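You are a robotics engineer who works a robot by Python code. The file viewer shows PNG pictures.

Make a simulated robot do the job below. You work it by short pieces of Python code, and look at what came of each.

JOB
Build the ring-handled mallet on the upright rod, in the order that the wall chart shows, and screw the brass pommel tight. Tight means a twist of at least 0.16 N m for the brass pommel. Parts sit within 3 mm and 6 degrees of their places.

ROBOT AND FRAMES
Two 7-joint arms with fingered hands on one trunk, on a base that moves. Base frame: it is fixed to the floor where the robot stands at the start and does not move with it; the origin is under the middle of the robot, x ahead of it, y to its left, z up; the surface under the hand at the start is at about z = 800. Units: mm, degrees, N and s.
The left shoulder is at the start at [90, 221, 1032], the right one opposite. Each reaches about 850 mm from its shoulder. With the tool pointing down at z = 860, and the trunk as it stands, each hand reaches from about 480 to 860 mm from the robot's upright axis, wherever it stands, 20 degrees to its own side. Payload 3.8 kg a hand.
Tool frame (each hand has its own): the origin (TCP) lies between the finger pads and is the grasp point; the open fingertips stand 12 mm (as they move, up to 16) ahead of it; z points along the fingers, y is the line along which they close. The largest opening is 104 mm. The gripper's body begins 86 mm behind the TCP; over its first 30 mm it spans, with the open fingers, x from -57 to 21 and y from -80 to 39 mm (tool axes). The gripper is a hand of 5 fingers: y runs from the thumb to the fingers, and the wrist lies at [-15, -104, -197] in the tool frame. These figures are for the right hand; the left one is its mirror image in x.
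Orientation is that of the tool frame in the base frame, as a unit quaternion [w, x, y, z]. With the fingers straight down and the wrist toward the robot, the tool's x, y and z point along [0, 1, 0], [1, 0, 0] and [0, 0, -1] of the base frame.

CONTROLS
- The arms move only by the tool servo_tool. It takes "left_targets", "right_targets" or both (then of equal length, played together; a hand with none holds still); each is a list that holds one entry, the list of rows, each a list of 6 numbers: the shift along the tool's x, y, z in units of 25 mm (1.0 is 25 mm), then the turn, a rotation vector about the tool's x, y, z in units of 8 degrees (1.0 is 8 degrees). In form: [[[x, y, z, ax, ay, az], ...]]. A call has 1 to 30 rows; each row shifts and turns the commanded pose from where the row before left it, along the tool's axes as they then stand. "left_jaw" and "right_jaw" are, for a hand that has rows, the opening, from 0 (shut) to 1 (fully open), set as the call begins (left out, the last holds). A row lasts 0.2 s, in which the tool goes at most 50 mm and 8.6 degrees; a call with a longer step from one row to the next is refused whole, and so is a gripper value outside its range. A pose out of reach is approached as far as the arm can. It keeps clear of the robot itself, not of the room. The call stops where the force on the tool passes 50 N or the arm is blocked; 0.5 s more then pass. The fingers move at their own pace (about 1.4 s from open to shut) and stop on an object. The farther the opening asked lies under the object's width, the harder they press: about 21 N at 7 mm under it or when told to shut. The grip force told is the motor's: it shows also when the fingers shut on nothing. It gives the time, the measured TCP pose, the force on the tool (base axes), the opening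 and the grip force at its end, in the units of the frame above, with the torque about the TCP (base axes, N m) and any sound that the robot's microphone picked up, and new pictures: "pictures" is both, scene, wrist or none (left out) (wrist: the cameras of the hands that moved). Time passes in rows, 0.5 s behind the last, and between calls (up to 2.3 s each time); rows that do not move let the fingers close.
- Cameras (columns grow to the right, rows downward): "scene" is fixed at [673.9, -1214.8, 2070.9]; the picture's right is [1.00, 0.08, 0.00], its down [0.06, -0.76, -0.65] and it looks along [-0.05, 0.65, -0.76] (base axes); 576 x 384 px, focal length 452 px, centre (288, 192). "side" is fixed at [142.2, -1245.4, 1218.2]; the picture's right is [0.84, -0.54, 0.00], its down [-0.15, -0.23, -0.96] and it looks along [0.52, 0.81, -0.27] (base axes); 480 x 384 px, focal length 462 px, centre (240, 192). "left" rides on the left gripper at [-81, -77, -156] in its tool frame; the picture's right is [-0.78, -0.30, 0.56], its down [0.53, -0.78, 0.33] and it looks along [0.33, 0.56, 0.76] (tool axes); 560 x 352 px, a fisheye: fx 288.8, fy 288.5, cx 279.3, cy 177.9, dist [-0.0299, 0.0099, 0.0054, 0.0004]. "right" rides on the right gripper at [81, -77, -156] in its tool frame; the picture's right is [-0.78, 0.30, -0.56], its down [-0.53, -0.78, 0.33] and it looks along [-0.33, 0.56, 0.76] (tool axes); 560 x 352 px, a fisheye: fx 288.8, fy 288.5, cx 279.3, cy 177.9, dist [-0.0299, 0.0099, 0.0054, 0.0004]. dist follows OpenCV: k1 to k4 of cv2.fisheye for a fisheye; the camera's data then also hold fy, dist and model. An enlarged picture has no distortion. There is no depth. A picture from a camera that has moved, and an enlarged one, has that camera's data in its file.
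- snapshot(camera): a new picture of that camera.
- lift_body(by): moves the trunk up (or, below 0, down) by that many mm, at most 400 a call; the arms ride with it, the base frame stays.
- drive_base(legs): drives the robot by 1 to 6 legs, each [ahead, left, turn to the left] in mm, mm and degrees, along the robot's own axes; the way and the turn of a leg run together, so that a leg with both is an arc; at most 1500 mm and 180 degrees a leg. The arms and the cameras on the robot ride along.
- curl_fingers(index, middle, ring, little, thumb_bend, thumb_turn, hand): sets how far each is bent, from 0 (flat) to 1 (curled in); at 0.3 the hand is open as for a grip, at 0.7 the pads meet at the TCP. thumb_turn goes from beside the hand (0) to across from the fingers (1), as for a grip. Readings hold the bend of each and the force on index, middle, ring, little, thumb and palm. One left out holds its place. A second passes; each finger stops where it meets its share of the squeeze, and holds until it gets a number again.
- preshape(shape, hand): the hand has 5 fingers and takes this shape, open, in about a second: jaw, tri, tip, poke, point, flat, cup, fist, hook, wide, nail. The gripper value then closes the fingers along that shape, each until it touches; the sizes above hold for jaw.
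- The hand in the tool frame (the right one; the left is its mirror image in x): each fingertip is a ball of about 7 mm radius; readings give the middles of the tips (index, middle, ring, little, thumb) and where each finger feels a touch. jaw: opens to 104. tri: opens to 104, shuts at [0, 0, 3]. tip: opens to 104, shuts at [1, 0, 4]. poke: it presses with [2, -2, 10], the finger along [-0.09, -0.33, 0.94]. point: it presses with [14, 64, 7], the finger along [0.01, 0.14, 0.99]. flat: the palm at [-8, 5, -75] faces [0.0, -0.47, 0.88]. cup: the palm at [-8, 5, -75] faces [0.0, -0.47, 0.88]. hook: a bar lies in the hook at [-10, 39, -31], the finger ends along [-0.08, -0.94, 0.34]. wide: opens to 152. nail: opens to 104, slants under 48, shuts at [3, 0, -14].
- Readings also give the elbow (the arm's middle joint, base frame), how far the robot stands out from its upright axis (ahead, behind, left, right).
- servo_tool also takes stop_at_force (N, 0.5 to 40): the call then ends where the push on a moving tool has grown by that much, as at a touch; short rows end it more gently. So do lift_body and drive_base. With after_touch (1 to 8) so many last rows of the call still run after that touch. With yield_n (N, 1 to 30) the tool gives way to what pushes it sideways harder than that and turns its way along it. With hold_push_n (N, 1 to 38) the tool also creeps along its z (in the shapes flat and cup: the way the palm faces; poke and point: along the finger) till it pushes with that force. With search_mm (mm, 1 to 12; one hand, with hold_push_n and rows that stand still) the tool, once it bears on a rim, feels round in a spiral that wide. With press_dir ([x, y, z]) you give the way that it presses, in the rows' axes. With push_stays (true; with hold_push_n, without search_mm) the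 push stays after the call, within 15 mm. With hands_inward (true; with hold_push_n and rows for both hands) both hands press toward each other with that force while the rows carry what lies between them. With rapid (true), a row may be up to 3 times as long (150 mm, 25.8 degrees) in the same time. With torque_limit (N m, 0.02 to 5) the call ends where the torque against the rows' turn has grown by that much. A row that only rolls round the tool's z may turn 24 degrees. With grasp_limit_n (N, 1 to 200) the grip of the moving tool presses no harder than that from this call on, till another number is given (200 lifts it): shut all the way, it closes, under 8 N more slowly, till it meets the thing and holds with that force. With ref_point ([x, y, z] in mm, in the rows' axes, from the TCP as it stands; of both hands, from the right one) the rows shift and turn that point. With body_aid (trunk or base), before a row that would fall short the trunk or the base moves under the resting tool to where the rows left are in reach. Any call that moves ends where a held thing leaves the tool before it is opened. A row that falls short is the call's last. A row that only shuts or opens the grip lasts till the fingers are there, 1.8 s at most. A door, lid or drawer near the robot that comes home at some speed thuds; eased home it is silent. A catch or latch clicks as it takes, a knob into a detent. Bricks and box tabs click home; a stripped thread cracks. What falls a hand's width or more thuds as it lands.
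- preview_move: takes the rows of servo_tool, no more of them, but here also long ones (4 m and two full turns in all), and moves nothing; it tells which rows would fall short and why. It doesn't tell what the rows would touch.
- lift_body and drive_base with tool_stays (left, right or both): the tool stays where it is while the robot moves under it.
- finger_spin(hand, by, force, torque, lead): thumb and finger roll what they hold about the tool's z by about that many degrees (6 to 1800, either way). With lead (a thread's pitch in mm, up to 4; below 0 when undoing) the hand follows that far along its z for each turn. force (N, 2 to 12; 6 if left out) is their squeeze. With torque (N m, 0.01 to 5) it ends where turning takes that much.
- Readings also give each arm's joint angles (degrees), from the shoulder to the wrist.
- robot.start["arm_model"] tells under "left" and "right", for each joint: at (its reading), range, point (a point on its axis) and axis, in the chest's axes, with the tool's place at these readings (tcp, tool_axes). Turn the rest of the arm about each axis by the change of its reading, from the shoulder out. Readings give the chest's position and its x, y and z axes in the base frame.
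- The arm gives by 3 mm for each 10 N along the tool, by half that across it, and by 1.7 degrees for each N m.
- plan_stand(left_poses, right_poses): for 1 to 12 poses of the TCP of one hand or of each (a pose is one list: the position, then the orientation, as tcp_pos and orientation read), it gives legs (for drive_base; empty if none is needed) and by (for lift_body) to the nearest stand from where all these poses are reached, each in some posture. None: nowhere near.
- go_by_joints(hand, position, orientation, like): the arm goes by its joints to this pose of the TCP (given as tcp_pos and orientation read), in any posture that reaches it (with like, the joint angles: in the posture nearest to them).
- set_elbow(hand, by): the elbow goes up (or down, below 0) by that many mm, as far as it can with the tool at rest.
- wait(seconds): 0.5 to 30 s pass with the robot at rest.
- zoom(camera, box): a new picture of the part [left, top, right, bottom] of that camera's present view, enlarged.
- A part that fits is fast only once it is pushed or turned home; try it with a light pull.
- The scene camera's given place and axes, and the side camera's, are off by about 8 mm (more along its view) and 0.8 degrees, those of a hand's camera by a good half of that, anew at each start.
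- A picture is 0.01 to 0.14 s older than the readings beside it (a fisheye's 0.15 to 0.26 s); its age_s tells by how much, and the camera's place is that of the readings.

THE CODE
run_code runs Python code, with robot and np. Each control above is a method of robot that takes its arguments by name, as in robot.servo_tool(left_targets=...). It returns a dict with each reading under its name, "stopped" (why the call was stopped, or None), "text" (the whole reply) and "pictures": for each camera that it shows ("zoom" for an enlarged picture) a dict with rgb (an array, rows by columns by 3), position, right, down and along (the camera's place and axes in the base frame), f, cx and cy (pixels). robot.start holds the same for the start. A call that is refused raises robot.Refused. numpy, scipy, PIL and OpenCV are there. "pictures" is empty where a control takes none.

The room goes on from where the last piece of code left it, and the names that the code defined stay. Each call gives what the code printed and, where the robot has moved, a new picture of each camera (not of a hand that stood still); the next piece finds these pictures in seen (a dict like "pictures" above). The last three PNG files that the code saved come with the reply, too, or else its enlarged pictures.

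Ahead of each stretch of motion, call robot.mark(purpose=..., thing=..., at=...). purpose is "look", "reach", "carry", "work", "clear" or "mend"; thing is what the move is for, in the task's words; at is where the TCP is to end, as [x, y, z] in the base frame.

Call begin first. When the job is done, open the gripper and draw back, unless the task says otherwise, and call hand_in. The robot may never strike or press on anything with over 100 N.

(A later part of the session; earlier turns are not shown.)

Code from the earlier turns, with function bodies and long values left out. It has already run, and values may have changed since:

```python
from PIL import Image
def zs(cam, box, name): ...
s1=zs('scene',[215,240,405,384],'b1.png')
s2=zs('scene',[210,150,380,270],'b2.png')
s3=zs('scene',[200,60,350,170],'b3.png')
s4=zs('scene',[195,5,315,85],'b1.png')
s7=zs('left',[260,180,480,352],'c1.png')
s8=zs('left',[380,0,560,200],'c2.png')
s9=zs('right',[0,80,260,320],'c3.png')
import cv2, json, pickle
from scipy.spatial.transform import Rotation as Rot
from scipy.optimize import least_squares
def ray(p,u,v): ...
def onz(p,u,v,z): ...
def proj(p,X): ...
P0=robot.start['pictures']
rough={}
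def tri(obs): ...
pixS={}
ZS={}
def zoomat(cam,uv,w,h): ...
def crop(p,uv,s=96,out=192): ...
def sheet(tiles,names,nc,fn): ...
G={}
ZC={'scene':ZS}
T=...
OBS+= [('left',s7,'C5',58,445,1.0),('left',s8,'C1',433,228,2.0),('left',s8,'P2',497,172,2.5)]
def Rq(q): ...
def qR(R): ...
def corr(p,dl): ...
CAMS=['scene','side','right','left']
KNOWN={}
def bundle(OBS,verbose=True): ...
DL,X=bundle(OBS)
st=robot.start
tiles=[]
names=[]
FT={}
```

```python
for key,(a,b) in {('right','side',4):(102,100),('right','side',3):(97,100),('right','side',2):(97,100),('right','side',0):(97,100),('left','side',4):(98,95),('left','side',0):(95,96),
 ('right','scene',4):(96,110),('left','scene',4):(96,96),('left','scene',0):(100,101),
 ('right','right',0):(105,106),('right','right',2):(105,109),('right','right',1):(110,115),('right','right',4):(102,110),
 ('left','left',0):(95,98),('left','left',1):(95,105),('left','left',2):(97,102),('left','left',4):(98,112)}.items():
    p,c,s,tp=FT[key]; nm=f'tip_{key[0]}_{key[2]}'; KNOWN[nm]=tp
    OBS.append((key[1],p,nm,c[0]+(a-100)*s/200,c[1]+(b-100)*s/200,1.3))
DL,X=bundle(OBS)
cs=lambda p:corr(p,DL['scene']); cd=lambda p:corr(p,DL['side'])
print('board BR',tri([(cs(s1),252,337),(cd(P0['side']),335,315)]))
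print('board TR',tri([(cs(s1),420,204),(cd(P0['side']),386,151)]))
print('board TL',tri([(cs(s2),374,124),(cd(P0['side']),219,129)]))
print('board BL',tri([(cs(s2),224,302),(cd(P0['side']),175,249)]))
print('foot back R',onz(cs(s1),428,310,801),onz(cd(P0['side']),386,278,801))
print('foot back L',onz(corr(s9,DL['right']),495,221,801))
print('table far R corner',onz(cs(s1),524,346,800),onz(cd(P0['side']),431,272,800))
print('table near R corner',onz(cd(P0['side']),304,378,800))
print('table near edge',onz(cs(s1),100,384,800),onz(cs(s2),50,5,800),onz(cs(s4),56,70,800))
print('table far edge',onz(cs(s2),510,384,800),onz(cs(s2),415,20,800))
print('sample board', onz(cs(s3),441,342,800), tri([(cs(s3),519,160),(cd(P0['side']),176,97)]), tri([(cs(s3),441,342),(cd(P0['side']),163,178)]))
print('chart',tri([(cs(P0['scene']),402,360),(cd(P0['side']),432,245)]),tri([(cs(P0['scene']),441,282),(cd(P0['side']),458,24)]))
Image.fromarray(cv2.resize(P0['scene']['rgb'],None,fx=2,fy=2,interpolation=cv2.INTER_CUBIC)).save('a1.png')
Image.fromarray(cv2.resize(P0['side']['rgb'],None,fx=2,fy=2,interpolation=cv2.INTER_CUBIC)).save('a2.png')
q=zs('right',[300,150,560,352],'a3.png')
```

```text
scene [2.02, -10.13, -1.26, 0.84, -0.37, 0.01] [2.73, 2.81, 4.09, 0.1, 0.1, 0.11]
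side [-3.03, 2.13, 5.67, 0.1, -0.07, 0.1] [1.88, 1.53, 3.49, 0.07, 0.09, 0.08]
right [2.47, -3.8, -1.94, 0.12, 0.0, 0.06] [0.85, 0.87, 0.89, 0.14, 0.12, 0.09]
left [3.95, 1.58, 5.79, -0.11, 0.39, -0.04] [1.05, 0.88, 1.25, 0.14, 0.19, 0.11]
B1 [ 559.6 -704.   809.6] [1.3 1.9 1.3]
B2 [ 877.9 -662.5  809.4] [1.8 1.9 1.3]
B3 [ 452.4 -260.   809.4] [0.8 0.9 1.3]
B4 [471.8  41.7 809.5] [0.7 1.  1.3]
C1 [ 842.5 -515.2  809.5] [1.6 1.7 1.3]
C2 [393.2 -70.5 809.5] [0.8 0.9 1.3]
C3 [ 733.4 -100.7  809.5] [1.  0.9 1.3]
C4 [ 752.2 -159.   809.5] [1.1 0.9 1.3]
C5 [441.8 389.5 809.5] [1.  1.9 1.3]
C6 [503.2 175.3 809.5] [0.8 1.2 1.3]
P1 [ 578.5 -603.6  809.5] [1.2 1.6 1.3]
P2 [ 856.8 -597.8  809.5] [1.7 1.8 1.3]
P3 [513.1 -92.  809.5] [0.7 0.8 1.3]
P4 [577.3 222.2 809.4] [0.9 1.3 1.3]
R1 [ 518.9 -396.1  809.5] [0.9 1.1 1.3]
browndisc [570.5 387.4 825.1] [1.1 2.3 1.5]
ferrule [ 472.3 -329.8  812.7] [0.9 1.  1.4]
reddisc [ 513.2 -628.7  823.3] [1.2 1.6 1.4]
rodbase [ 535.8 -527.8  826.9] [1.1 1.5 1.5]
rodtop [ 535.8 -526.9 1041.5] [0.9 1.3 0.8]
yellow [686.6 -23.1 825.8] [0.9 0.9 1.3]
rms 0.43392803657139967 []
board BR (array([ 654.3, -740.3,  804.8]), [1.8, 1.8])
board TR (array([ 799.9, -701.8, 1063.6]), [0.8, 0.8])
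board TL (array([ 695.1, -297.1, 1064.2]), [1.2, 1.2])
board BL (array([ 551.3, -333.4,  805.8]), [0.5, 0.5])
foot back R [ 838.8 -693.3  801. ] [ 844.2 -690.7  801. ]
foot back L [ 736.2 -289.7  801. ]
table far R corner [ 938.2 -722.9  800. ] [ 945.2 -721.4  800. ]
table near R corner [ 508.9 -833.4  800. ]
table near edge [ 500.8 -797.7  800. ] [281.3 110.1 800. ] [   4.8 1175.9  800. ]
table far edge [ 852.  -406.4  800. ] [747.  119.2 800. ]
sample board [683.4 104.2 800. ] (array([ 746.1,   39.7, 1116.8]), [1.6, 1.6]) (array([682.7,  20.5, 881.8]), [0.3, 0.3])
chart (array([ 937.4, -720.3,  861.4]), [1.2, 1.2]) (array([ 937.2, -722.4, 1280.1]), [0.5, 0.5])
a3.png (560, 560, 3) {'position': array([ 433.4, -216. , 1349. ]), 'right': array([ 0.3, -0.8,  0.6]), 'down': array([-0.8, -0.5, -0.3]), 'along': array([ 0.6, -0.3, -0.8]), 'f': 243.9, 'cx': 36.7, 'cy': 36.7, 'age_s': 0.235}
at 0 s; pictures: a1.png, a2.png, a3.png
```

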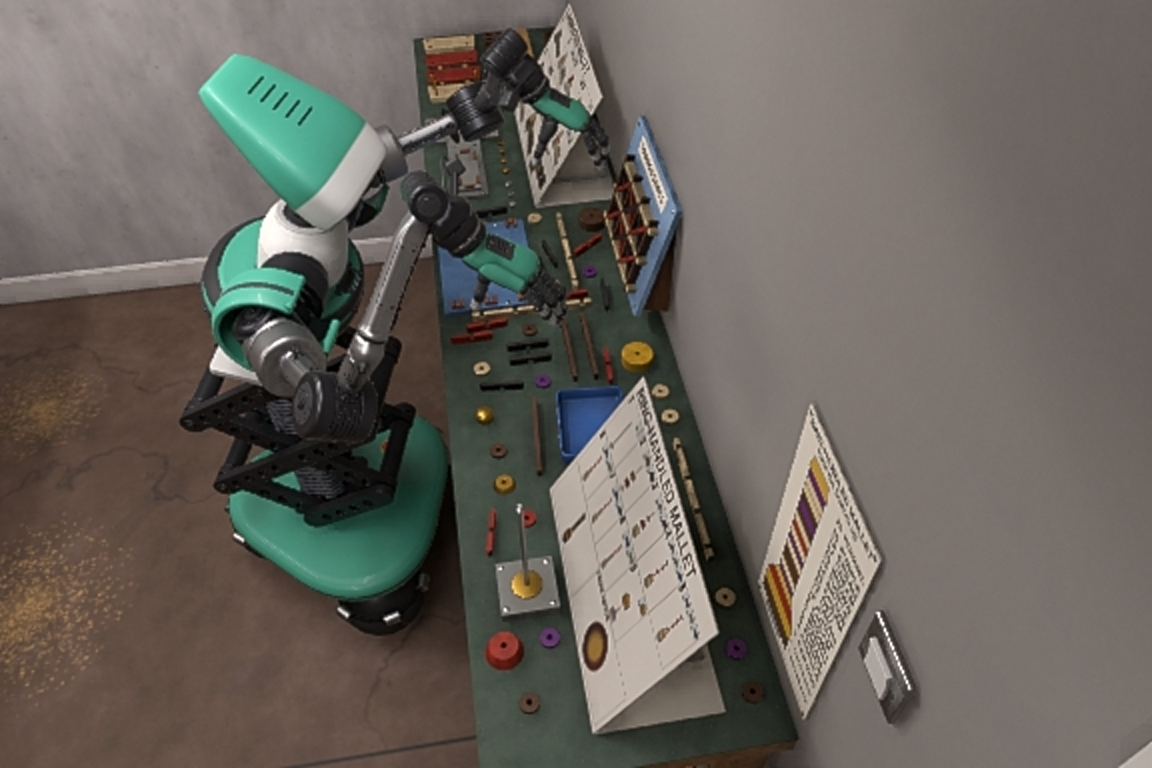

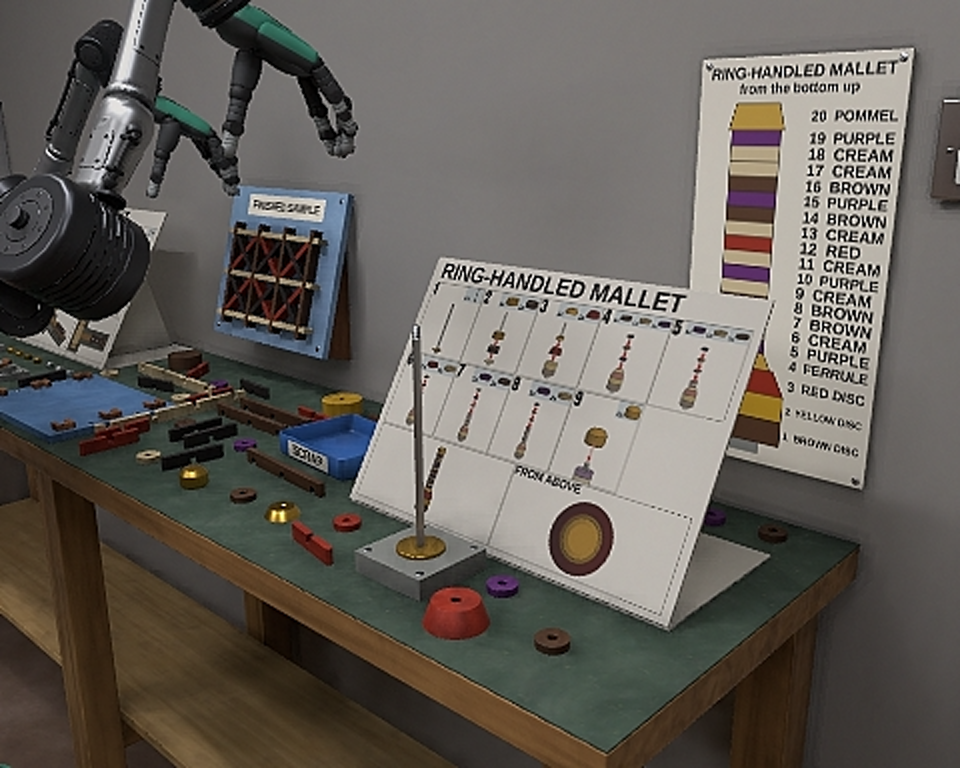

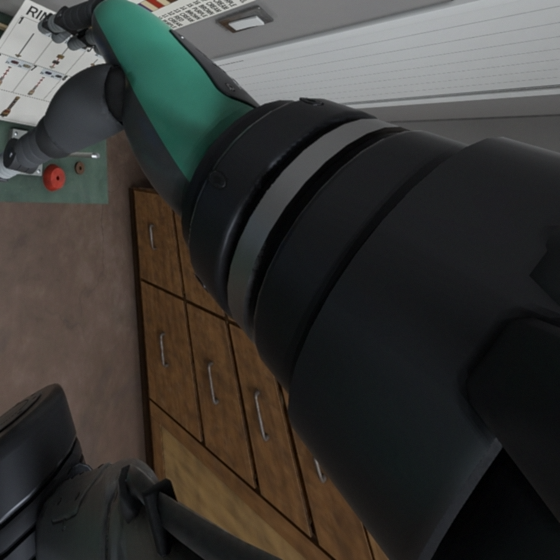

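```python
TH=np.radians(14.2); U=np.array([np.cos(TH),np.sin(TH),0]); V=np.array([-np.sin(TH),np.cos(TH),0]); Z=np.array([0,0,1.])
uvz=lambda X:np.array([np.dot(X,U),np.dot(X,V),X[2]])
xyz=lambda a:a[0]*U+a[1]*V+a[2]*Z
cr=lambda p:corr(p,DL['right']); cl=lambda p:corr(p,DL['left'])
for px in [(131,190),(140,350),(147,460)]: print('cab floor',uvz(onz(cr(q),*px,0)))
for n in X: print(n,uvz(X[n]))
sc=cs(P0['scene'])
for px in [(0,152),(200,129)]: print('far wall',uvz(onz(sc,*px,0)))
for px in [(195,316),(213,293),(116,268),(170,305)]: print('wheel',onz(sc,*px,0))
for px in [(224,228),(222,262),(205,294),(185,299),(150,290),(116,262),(113,245)]: print('base',onz(sc,*px,300))
print('wall line',uvz(onz(sc,398,372,800)),uvz(onz(sc,332,157,800)))
a=zs('right',[330,130,560,300],'a1.png')
b=zs('side',[0,230,240,384],'a2.png')
c=zs('scene',[330,240,576,384],'a3.png')
```

```text
cab floor [  262.7 -2071.4     0. ]
cab floor [ -529.6 -2052.5     0. ]
cab floor [ -908.6 -2049.8     0. ]
B1 [ 369.8 -819.8  809.6]
B2 [ 688.5 -857.6  809.4]
B3 [ 374.8 -363.1  809.4]
B4 [467.6 -75.3 809.5]
C1 [ 690.4 -706.1  809.5]
C2 [ 363.9 -164.8  809.5]
C3 [ 686.3 -277.5  809.5]
C4 [ 690.2 -338.6  809.5]
C5 [523.9 269.2 809.5]
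C6 [530.8  46.5 809.5]
P1 [ 412.8 -727.   809.5]
P2 [ 683.9 -789.7  809.5]
P3 [ 474.9 -215.1  809.5]
P4 [614.2  73.8 809.4]
R1 [ 405.9 -511.3  809.5]
browndisc [648.1 235.6 825.1]
ferrule [ 377.  -435.6  812.7]
reddisc [ 343.3 -735.4  823.3]
rodbase [ 389.9 -643.1  826.9]
rodtop [ 390.2 -642.2 1041.5]
yellow [ 659.9 -190.8  825.8]
far wall [-1190.6  1142.      0. ]
far wall [ 135.6 1150.9    0. ]
wheel [ 122.  -236.5    0. ]
wheel [ 186.3 -104.4    0. ]
wheel [-360.     0.6    0. ]
wheel [ -16.4 -188.2    0. ]
base [242.2  91.1 300. ]
base [ 267.6 -102.9  300. ]
base [ 222.9 -271.3  300. ]
base [ 141.2 -302.1  300. ]
base [ -23.1 -271.6  300. ]
base [-221.4 -142.4  300. ]
base [-267.4  -50.9  300. ]
wall line [ 728.8 -936.7  800. ] [741.7 -70.1 800. ]
a1.png (560, 560, 3) {'position': array([ 433.4, -216. , 1349. ]), 'right': array([ 0.3, -0.8,  0.6]), 'down': array([-0.8, -0.5, -0.3]), 'along': array([ 0.6, -0.3, -0.8]), 'f': 371.0, 'cx': -66.5, 'cy': 192.1, 'age_s': 0.235}
a2.png (384, 480, 3) {'position': array([  142.2, -1245.4,  1218.2]), 'right': array([ 0.8, -0.5,  0. ]), 'down': array([-0.1, -0.2, -1. ]), 'along': array([ 0.5,  0.8, -0.3]), 'f': 925.0, 'cx': 480.0, 'cy': 0.0, 'age_s': 0.063}
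a3.png (384, 576, 3) {'position': array([  673.9, -1214.8,  2070.9]), 'right': array([1. , 0.1, 0. ]), 'down': array([ 0.1, -0.8, -0.6]), 'along': array([-0.1,  0.6, -0.8]), 'f': 1057.9, 'cx': -98.3, 'cy': -65.6, 'age_s': 0.078}
at 0 s; pictures: a1.png, a2.png, a3.png
```

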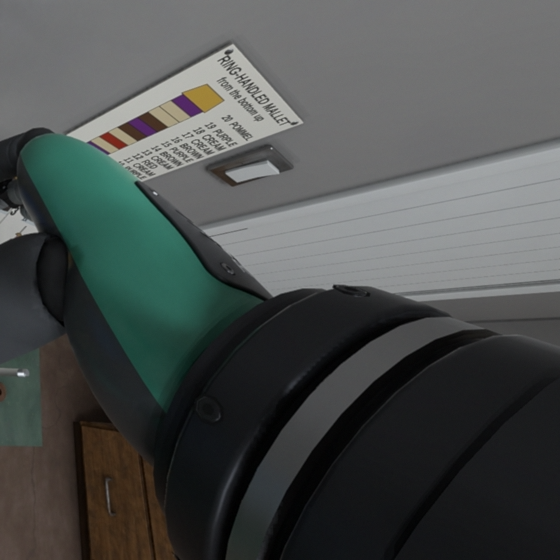

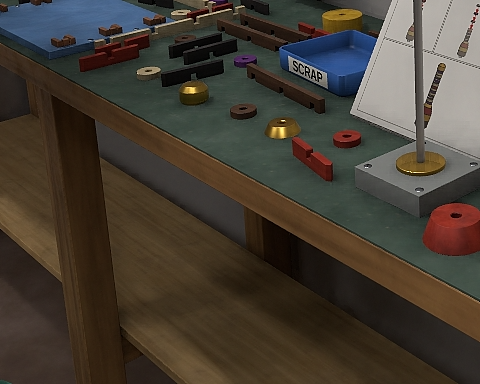

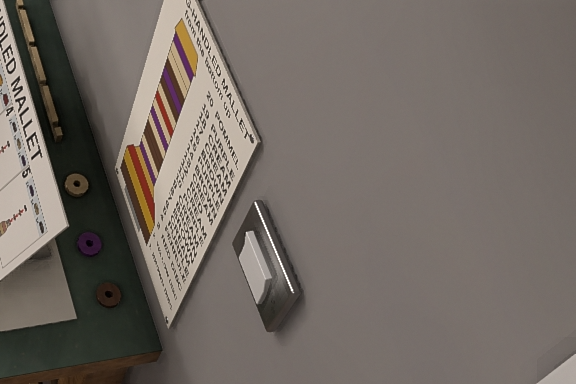

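```python
AM=robot.start['arm_model']
def fk_chest(hand,q):
    m=AM[hand]; R=np.eye(3); t=np.zeros(3); pts=[];axs=[];Rs=[]
    for i in range(7):
        p=np.array(m['point'][i]); a=np.array(m['axis'][i]); a=a/np.linalg.norm(a)
        pts.append(R@p+t); axs.append(R@a)
        Ri=Rot.from_rotvec(a*np.radians(q[i]-m['at'][i])).as_matrix()
        t=R@(p-Ri@p)+t; R=R@Ri; Rs.append((R,t))
    return R@np.array(m['tcp'])+t, R@np.array(m['tool_axes']).T, np.array(pts), np.array(axs), Rs
def chest(st): return np.array(st['chest position']), np.array(st['chest axes']).T
def fk(hand,q,ch):
    c,Rc=ch; p,R,pts,axs,_=fk_chest(hand,q)
    return Rc@p+c, Rc@R, pts@Rc.T+c, axs@Rc.T
for h in ['left','right']:
    p,R,pts,axs=fk(h,st[h+'_joint angles'],chest(st)); print(h,p,st[h+'_tcp_pos']); print(pts)
    print('in tool',(pts-p)@R, np.round(axs@R,3).tolist())
def bigzoom(cam,box,nx=2,ny=2):
    l,t,r,b=box; w=(r-l)//nx; h=(b-t)//ny
    ps=[[robot.zoom(camera=cam,box=[l+i*w,t+j*h,l+(i+1)*w,t+(j+1)*h])['pictures']['zoom'] for i in range(nx)] for j in range(ny)]
    q=dict(ps[0][0]); q['rgb']=np.vstack([np.hstack([p['rgb'] for p in row]) for row in ps]); return q
A=bigzoom('scene',[150,0,354,272-136*0][:3]+[272],2,4) if False else bigzoom('scene',[150,6,354,210][:3]+[210],2,3)
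B=bigzoom('side',[0,0,220,176],2,2)
for nm,p,cam in [('a1.png',A,'scene'),('a2.png',B,'side')]:
    pc=corr(p,DL[cam]); im=p['rgb'].copy()
    for h in ['left','right']:
        tp,R,pts,axs=fk(h,st[h+'_joint angles'],chest(st))
        L=np.vstack([pts[1:],tp,tp+R@[81 if h=='right' else -81,-77,-156]])
        uv=proj(pc,L)
        for k,(a,x) in enumerate(zip(uv,L)):
            rr=40*pc['f']/((x-pc['position'])@pc['along'])
            cv2.circle(im,tuple(int(z) for z in a),3,(255,255,0),-1)
            if k in(2,4,5,7): cv2.circle(im,tuple(int(z) for z in a),int(rr),(255,0,0),1)
    Image.fromarray(im).save(nm)
```

```text
left [ 542.3  155.1 1125.6] [544.1, 153.7, 1123.0]
[[  89.3  152.5 1032.5]
 [  89.3  221.5 1032.5]
 [ 160.2  272.1 1041.5]
 [ 335.6  372.6 1083.9]
 [ 385.3  317.9 1164.1]
 [ 437.7  170.  1322.7]
 [ 470.8  170.1 1278.8]]
in tool [[  -2.5 -453.1   92.5]
 [  66.5 -453.1   92.5]
 [ 117.1 -382.2   83.7]
 [ 217.6 -206.7   41.5]
 [ 162.8 -157.   -38.7]
 [  15.  -104.4 -197.2]
 [  15.   -71.4 -153.3]] [[-1.0, -0.0, -0.0], [0.0, -0.124, -0.992], [-0.578, -0.81, 0.101], [-0.556, 0.481, 0.678], [0.663, -0.236, 0.711], [-0.681, -0.585, 0.441], [0.0, -0.602, -0.799]]
right [ 509.6 -295.2 1193.6] [511.8, -295.4, 1193.5]
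[[  89.3 -151.6 1032.5]
 [  89.3 -220.7 1032.5]
 [ 139.7 -289.7 1051.6]
 [ 267.9 -436.5 1120.1]
 [ 323.2 -412.1 1210.8]
 [ 405.5 -310.  1391.1]
 [ 438.5 -310.  1347.1]]
in tool [[ 143.4 -420.   161.8]
 [  74.3 -420.   161.8]
 [   5.3 -369.6  142.7]
 [-141.5 -241.5   74.1]
 [-117.1 -186.3  -16.7]
 [ -15.1 -104.4 -197.3]
 [ -15.1  -71.3 -153.3]] [[-1.0, 0.001, 0.001], [0.001, 0.357, 0.934], [-0.788, 0.576, -0.219], [-0.386, -0.738, -0.553], [0.458, 0.367, -0.81], [0.863, -0.404, 0.305], [0.0, 0.602, 0.799]]
at 0 s; pictures: a1.png, a2.png
```

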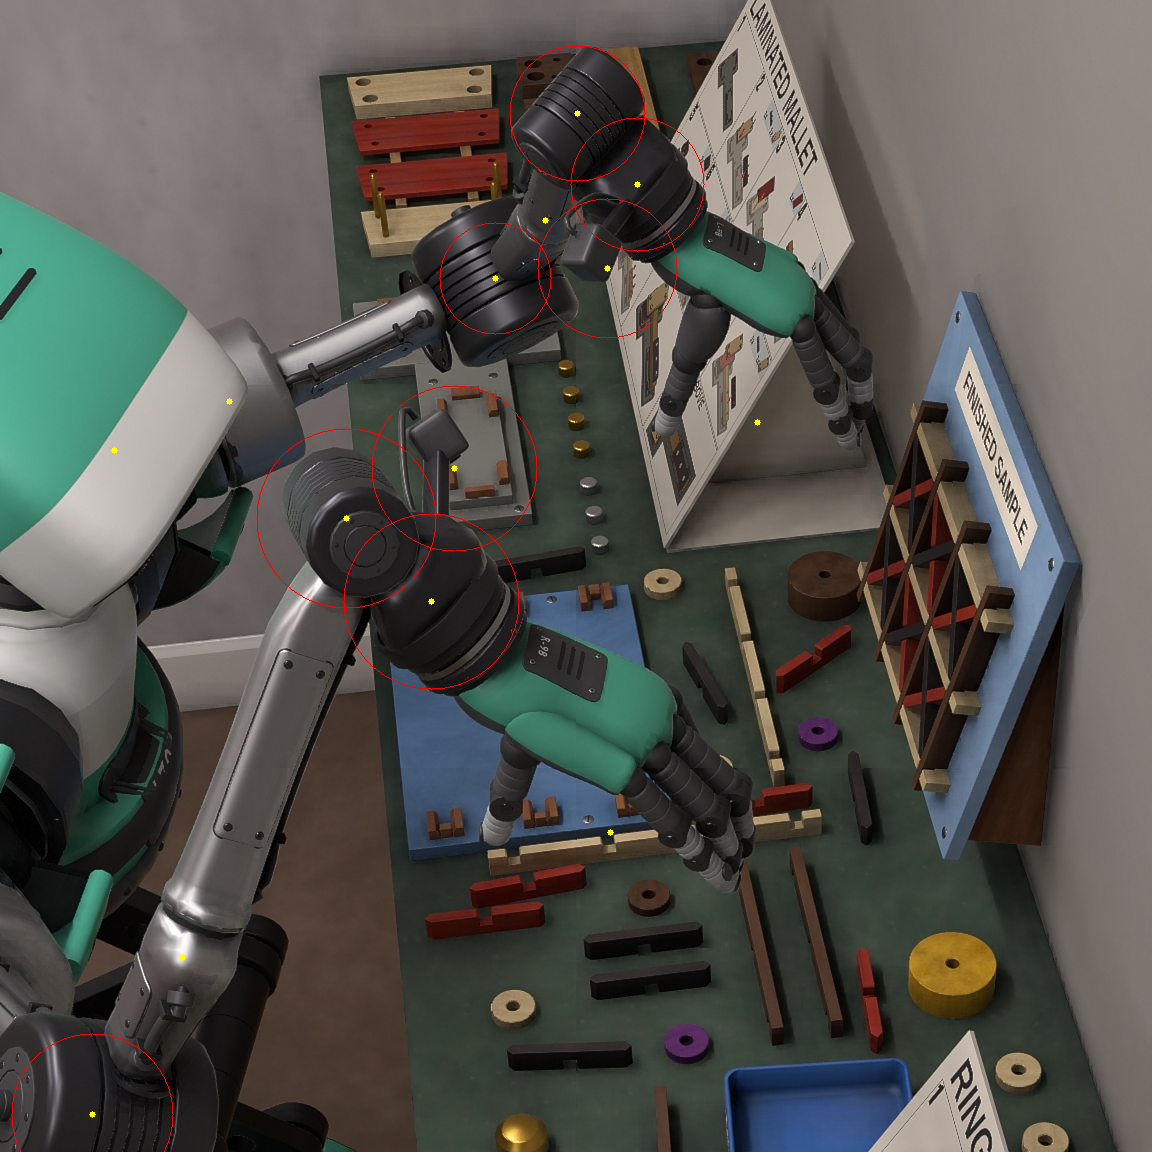

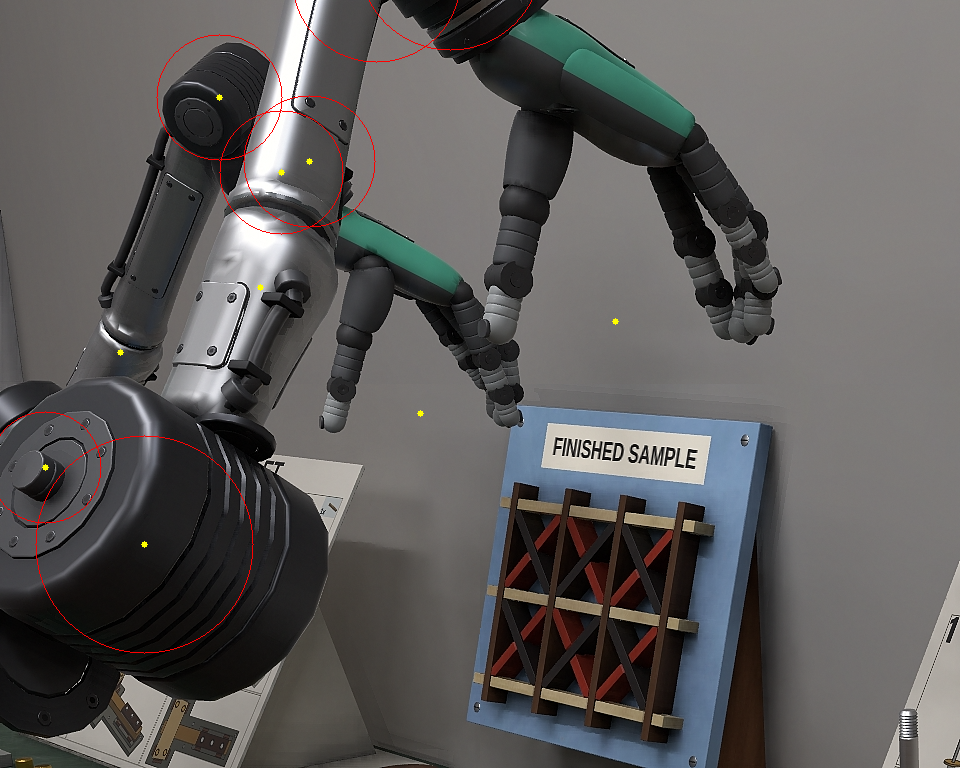

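```python
M=bigzoom('scene',[198,54,414,384][:3]+[374],3,5); print(M['rgb'].shape)
def ortho(p,z,u0,u1,v0,v1,sc=1.5,grid=50):
    # image: up = +u, left = +v
    W=int((v1-v0)*sc);H=int((u1-u0)*sc)
    vv,uu=np.meshgrid(v1-np.arange(W)/sc,u1-np.arange(H)/sc)
    Pw=uu[...,None]*U+vv[...,None]*V+z*Z
    uv=proj(p,Pw.reshape(-1,3)).reshape(H,W,2).astype(np.float32)
    im=cv2.remap(p['rgb'],uv[...,0],uv[...,1],cv2.INTER_LINEAR)
    im=(255*(im/255.)**0.75).astype(np.uint8)
    if grid:
        for u in range(int(np.ceil(u0/grid))*grid,int(u1),grid):
            y=int((u1-u)*sc); im[y:y+1,::4]=255; cv2.putText(im,str(u),(2,y-2),0,0.4,(255,255,0),1)
        for v in range(int(np.ceil(v0/grid))*grid,int(v1),grid):
            x=int((v1-v)*sc); im[::4,x:x+1]=255; cv2.putText(im,str(v),(x+2,12),0,0.4,(255,255,0),1)
    return im
Image.fromarray(ortho(cs(M),801.3,270,770,-330,400,1.7)).save('a1.png')
Image.fromarray(ortho(cs(M),801.3,270,770,-960,-230,1.7)).save('a2.png')
Image.fromarray(ortho(cl(P0['left']),815,270,770,-330,400,1.7)).save('a3.png')
sc=cs(A); sd=cd(B)
print('sample TR',uvz(tri([(sc,1061,559),(sd,760,423)])[0]),'TL',uvz(tri([(sc,962,292),(sd,515,405)])[0]))
print('sample BR',uvz(tri([(cs(s3),436,340),(cd(P0['side']),161,178)])[0]))
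print('lam board BR',uvz(onz(sc,667,549,803)),'TR',uvz(tri([(sc,853,241),(sd,362,464)])[0]))
print('lattice',uvz(tri([(sc,990,590),(sd,685,502)])[0]),uvz(tri([(sc,915,404),(sd,515,483)])[0]),uvz(tri([(sc,917,785),(sd,645,740)])[0]),uvz(tri([(sc,860,600),(sd,482,700)])[0]))
```

```text
(1920, 1728, 3)
sample TR [ 723.7 -143.6 1118.7] TL [ 725.4  153.4 1118. ]
sample BR [ 662.1 -144.   882.1]
lam board BR [533.9 316.9 803. ] TR [ 680.5  313.9 1066.2]
lattice [ 692.8  -98.  1064.4] [ 686.4  103.7 1065.3] [652.  -94.1 902. ] [649.5 107.  902.3]
at 0 s; pictures: a1.png, a2.png, a3.png
```

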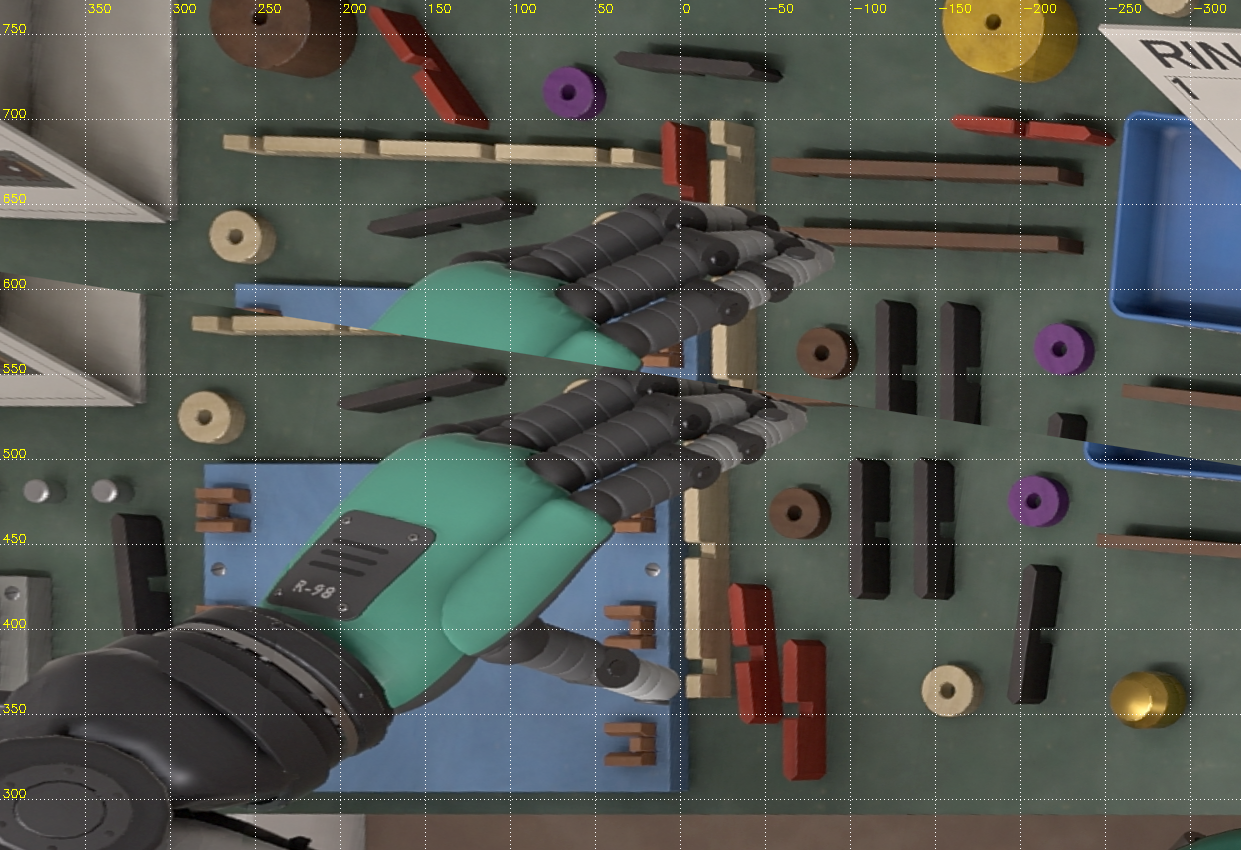

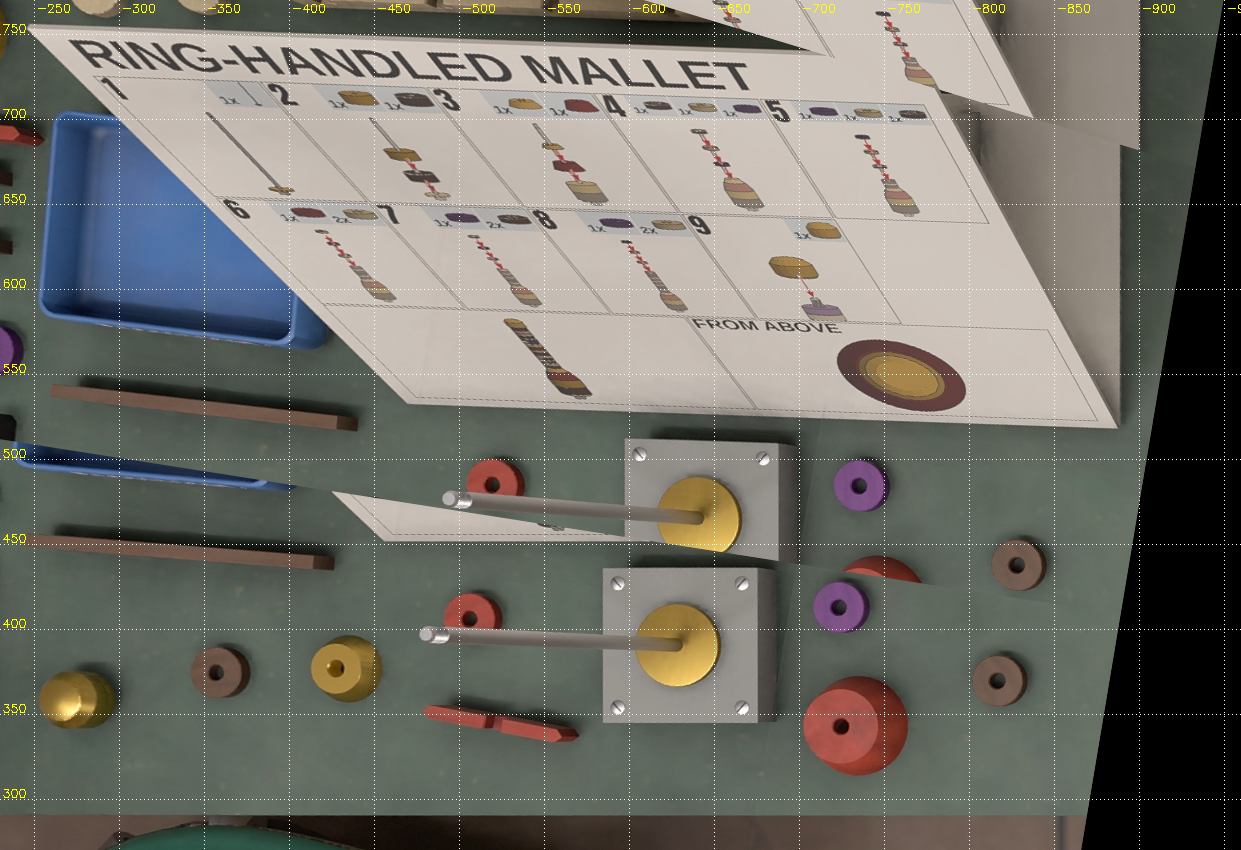

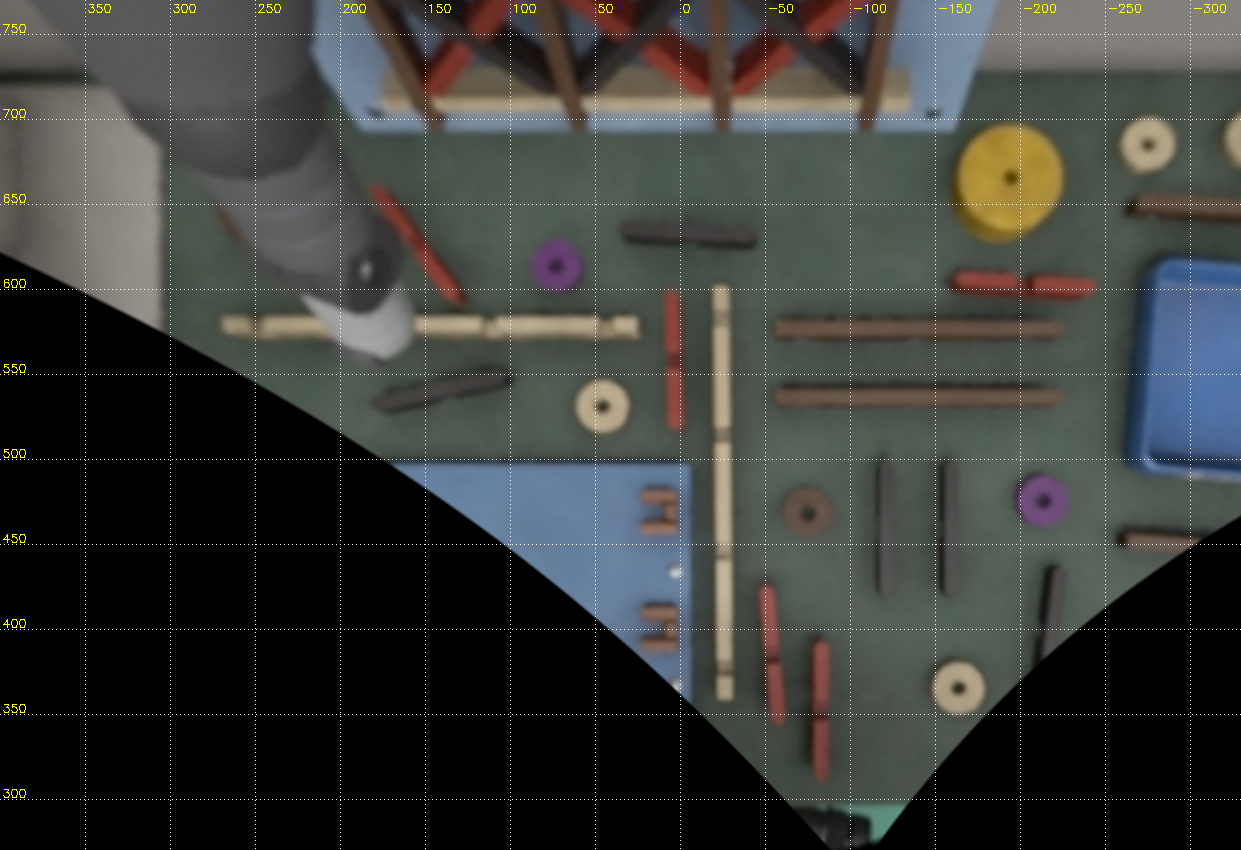

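```python
M=bigzoom('scene',[198,48,414,384],3,7); print(M['rgb'].shape)
Image.fromarray(ortho(cs(M),819,270,770,-330,400,1.7)).save('a1.png')
Image.fromarray(ortho(cs(M),819,270,770,-960,-230,1.7)).save('a2.png')
Image.fromarray(ortho(cr(P0['right']),819,270,770,-700,30,1.7)).save('a3.png')
```

```text
(2688, 1728, 3)
at 0 s; pictures: a1.png, a2.png, a3.png
```

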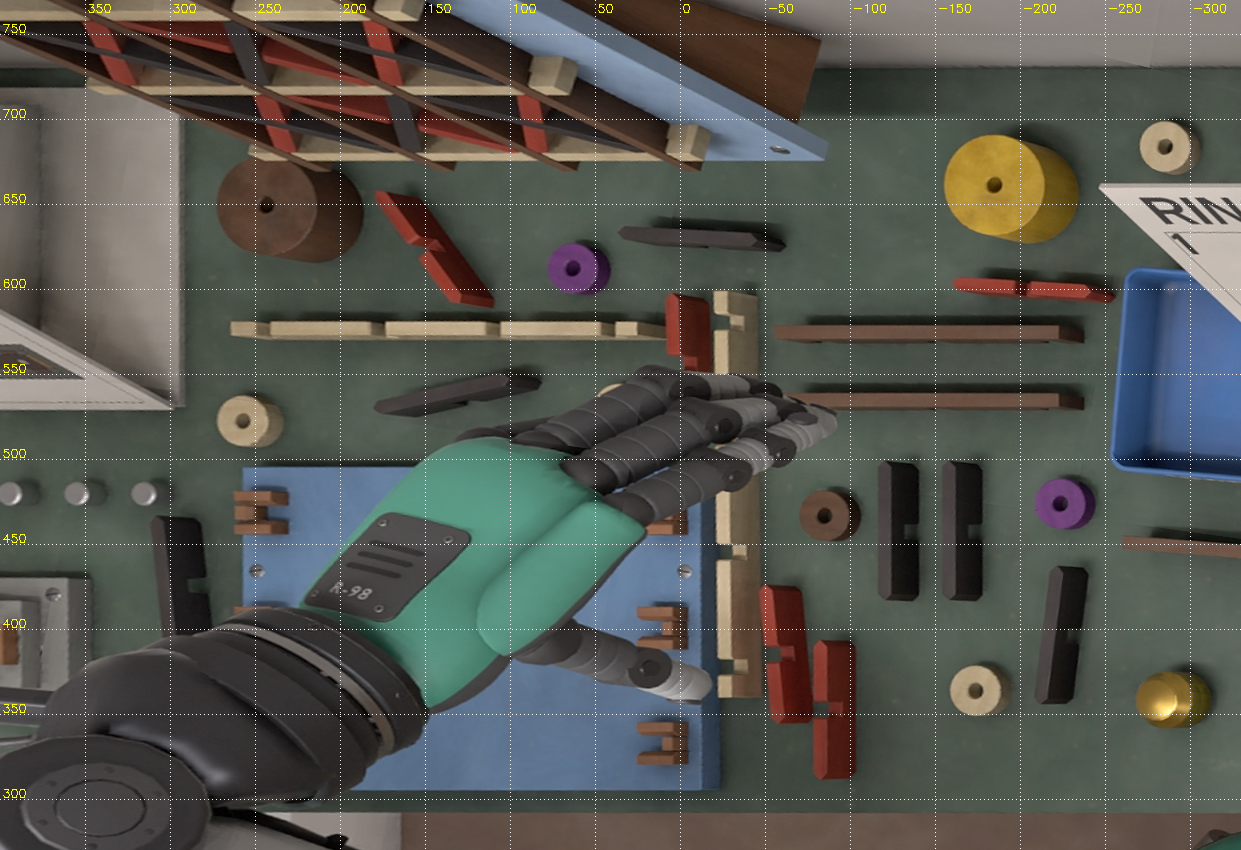

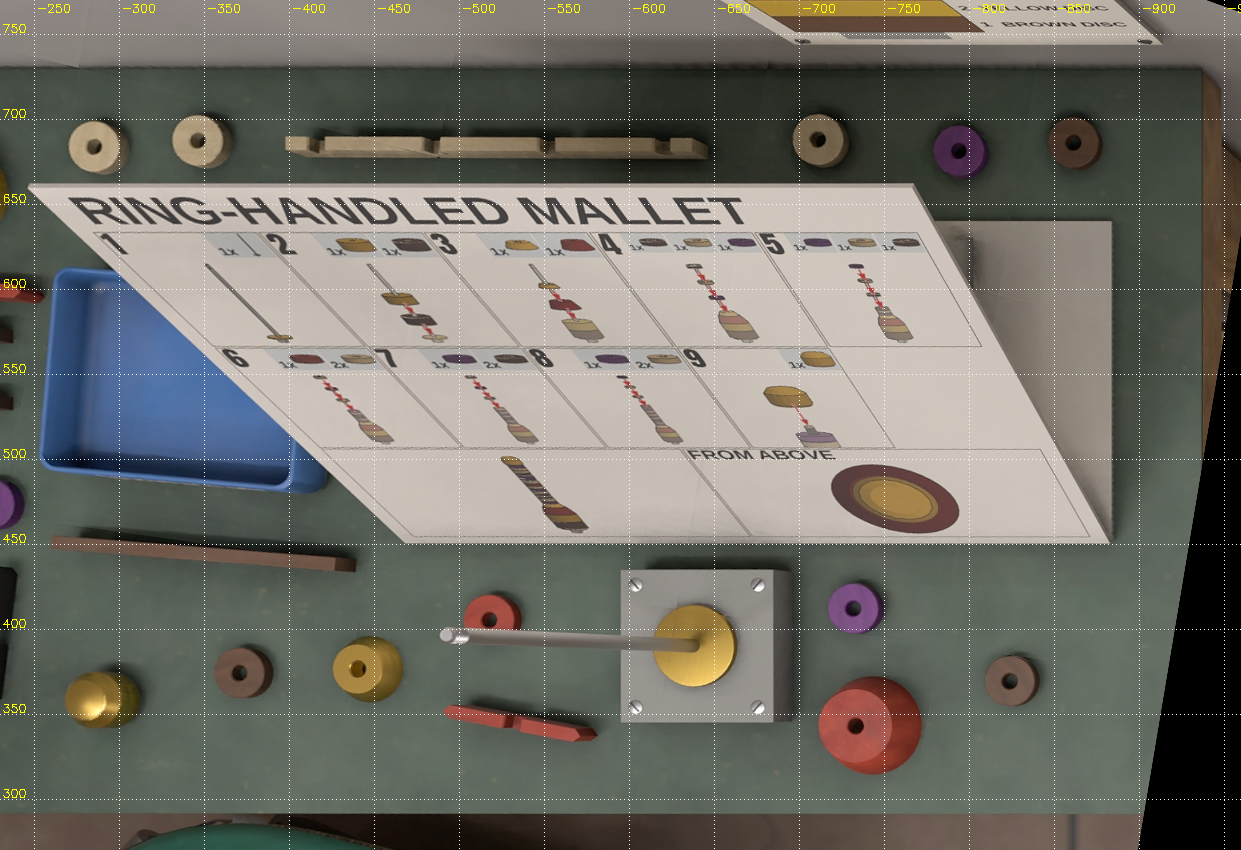

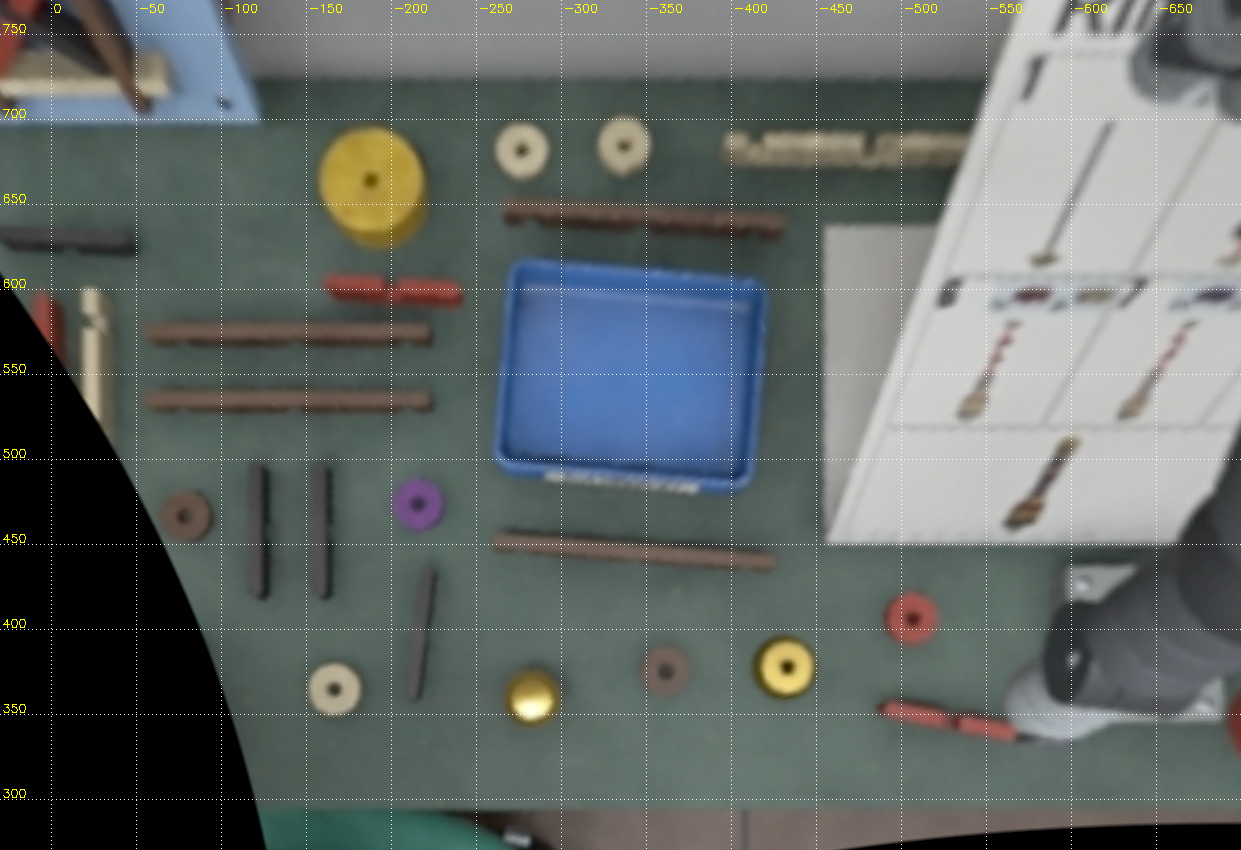

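```python
robot.mark(purpose='reach',thing='brown disc',at=[float(a) for a in X['browndisc']])
r=robot.preshape(shape='tip',hand='left')
r=robot.preshape(shape='tip',hand='right'); print(r['text'])
st=r
B2=bigzoom('side',[50,0,210,128],2,2); A2=bigzoom('scene',[200,60,344,180][:2]+[344,204],2,3)
Image.fromarray(B2['rgb']).save('a1.png'); Image.fromarray(A2['rgb'][:900,:900]).save('a2.png')
```

```text
time: 1.8
left_tcp_pos: [544.0, 153.7, 1123.0]
left_orientation: [0.0, 0.707, 0.707, 0.0]
left_contact_force: [0.3, 1.0, -0.4]
left_wrist_torque: [-0.02, 0.01, 0.02]
left_gripper_width: 104.1
left_gripper_force: 0.0
left_shape: tip
left_bend: [0.3, 0.93, 0.95, 0.96, 0.3, 0.97]
left_finger forces: [0.0, 0.0, 0.0, 0.0, 0.0, 0.0]
left_fingertips: [[-1.0, 58.0, 1.7], [10.2, -4.0, -46.9], [25.0, -6.3, -55.3], [36.9, -7.7, -61.8], [-0.2, -59.4, 1.8]]
left_joint angles: [113.6, 35.3, -47.1, 96.9, 66.7, -115.2, 47.1]
left_elbow: [336.9, 371.2, 1082.2]
right_tcp_pos: [511.7, -295.4, 1193.6]
right_orientation: [0.0, 0.707, 0.707, 0.0]
right_contact_force: [0.5, -0.4, 0.7]
right_wrist_torque: [-0.01, 0.0, 0.02]
right_gripper_width: 103.2
right_gripper_force: 0.0
right_shape: tip
right_bend: [0.31, 0.9, 0.92, 0.92, 0.3, 0.97]
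right_finger forces: [0.0, 0.1, 0.0, 0.0, 0.0, 0.1]
right_fingertips: [[0.7, 58.1, 2.4], [-9.2, -4.0, -42.2], [-25.4, -8.1, -49.5], [-37.4, -8.7, -56.3], [0.2, -59.4, 2.0]]
right_joint angles: [127.3, 52.0, -51.3, 88.4, -101.7, 115.2, -149.6]
right_elbow: [267.0, -435.8, 1119.9]
trunk travel left (down, up): [-125.0, 331.0]
robot x, y, heading: [3.0, 1.0, -0.1]
stands out: [611.0, 316.0, 452.0, 514.0]
chest position: [51.3, 0.4, 1043.5]
chest axes: [[0.9593, 0.0, -0.2825], [0.0, 1.0, 0.0], [0.2825, 0.0, 0.9593]]
at 2 s; pictures: scene, side, a1.png, a2.png
```

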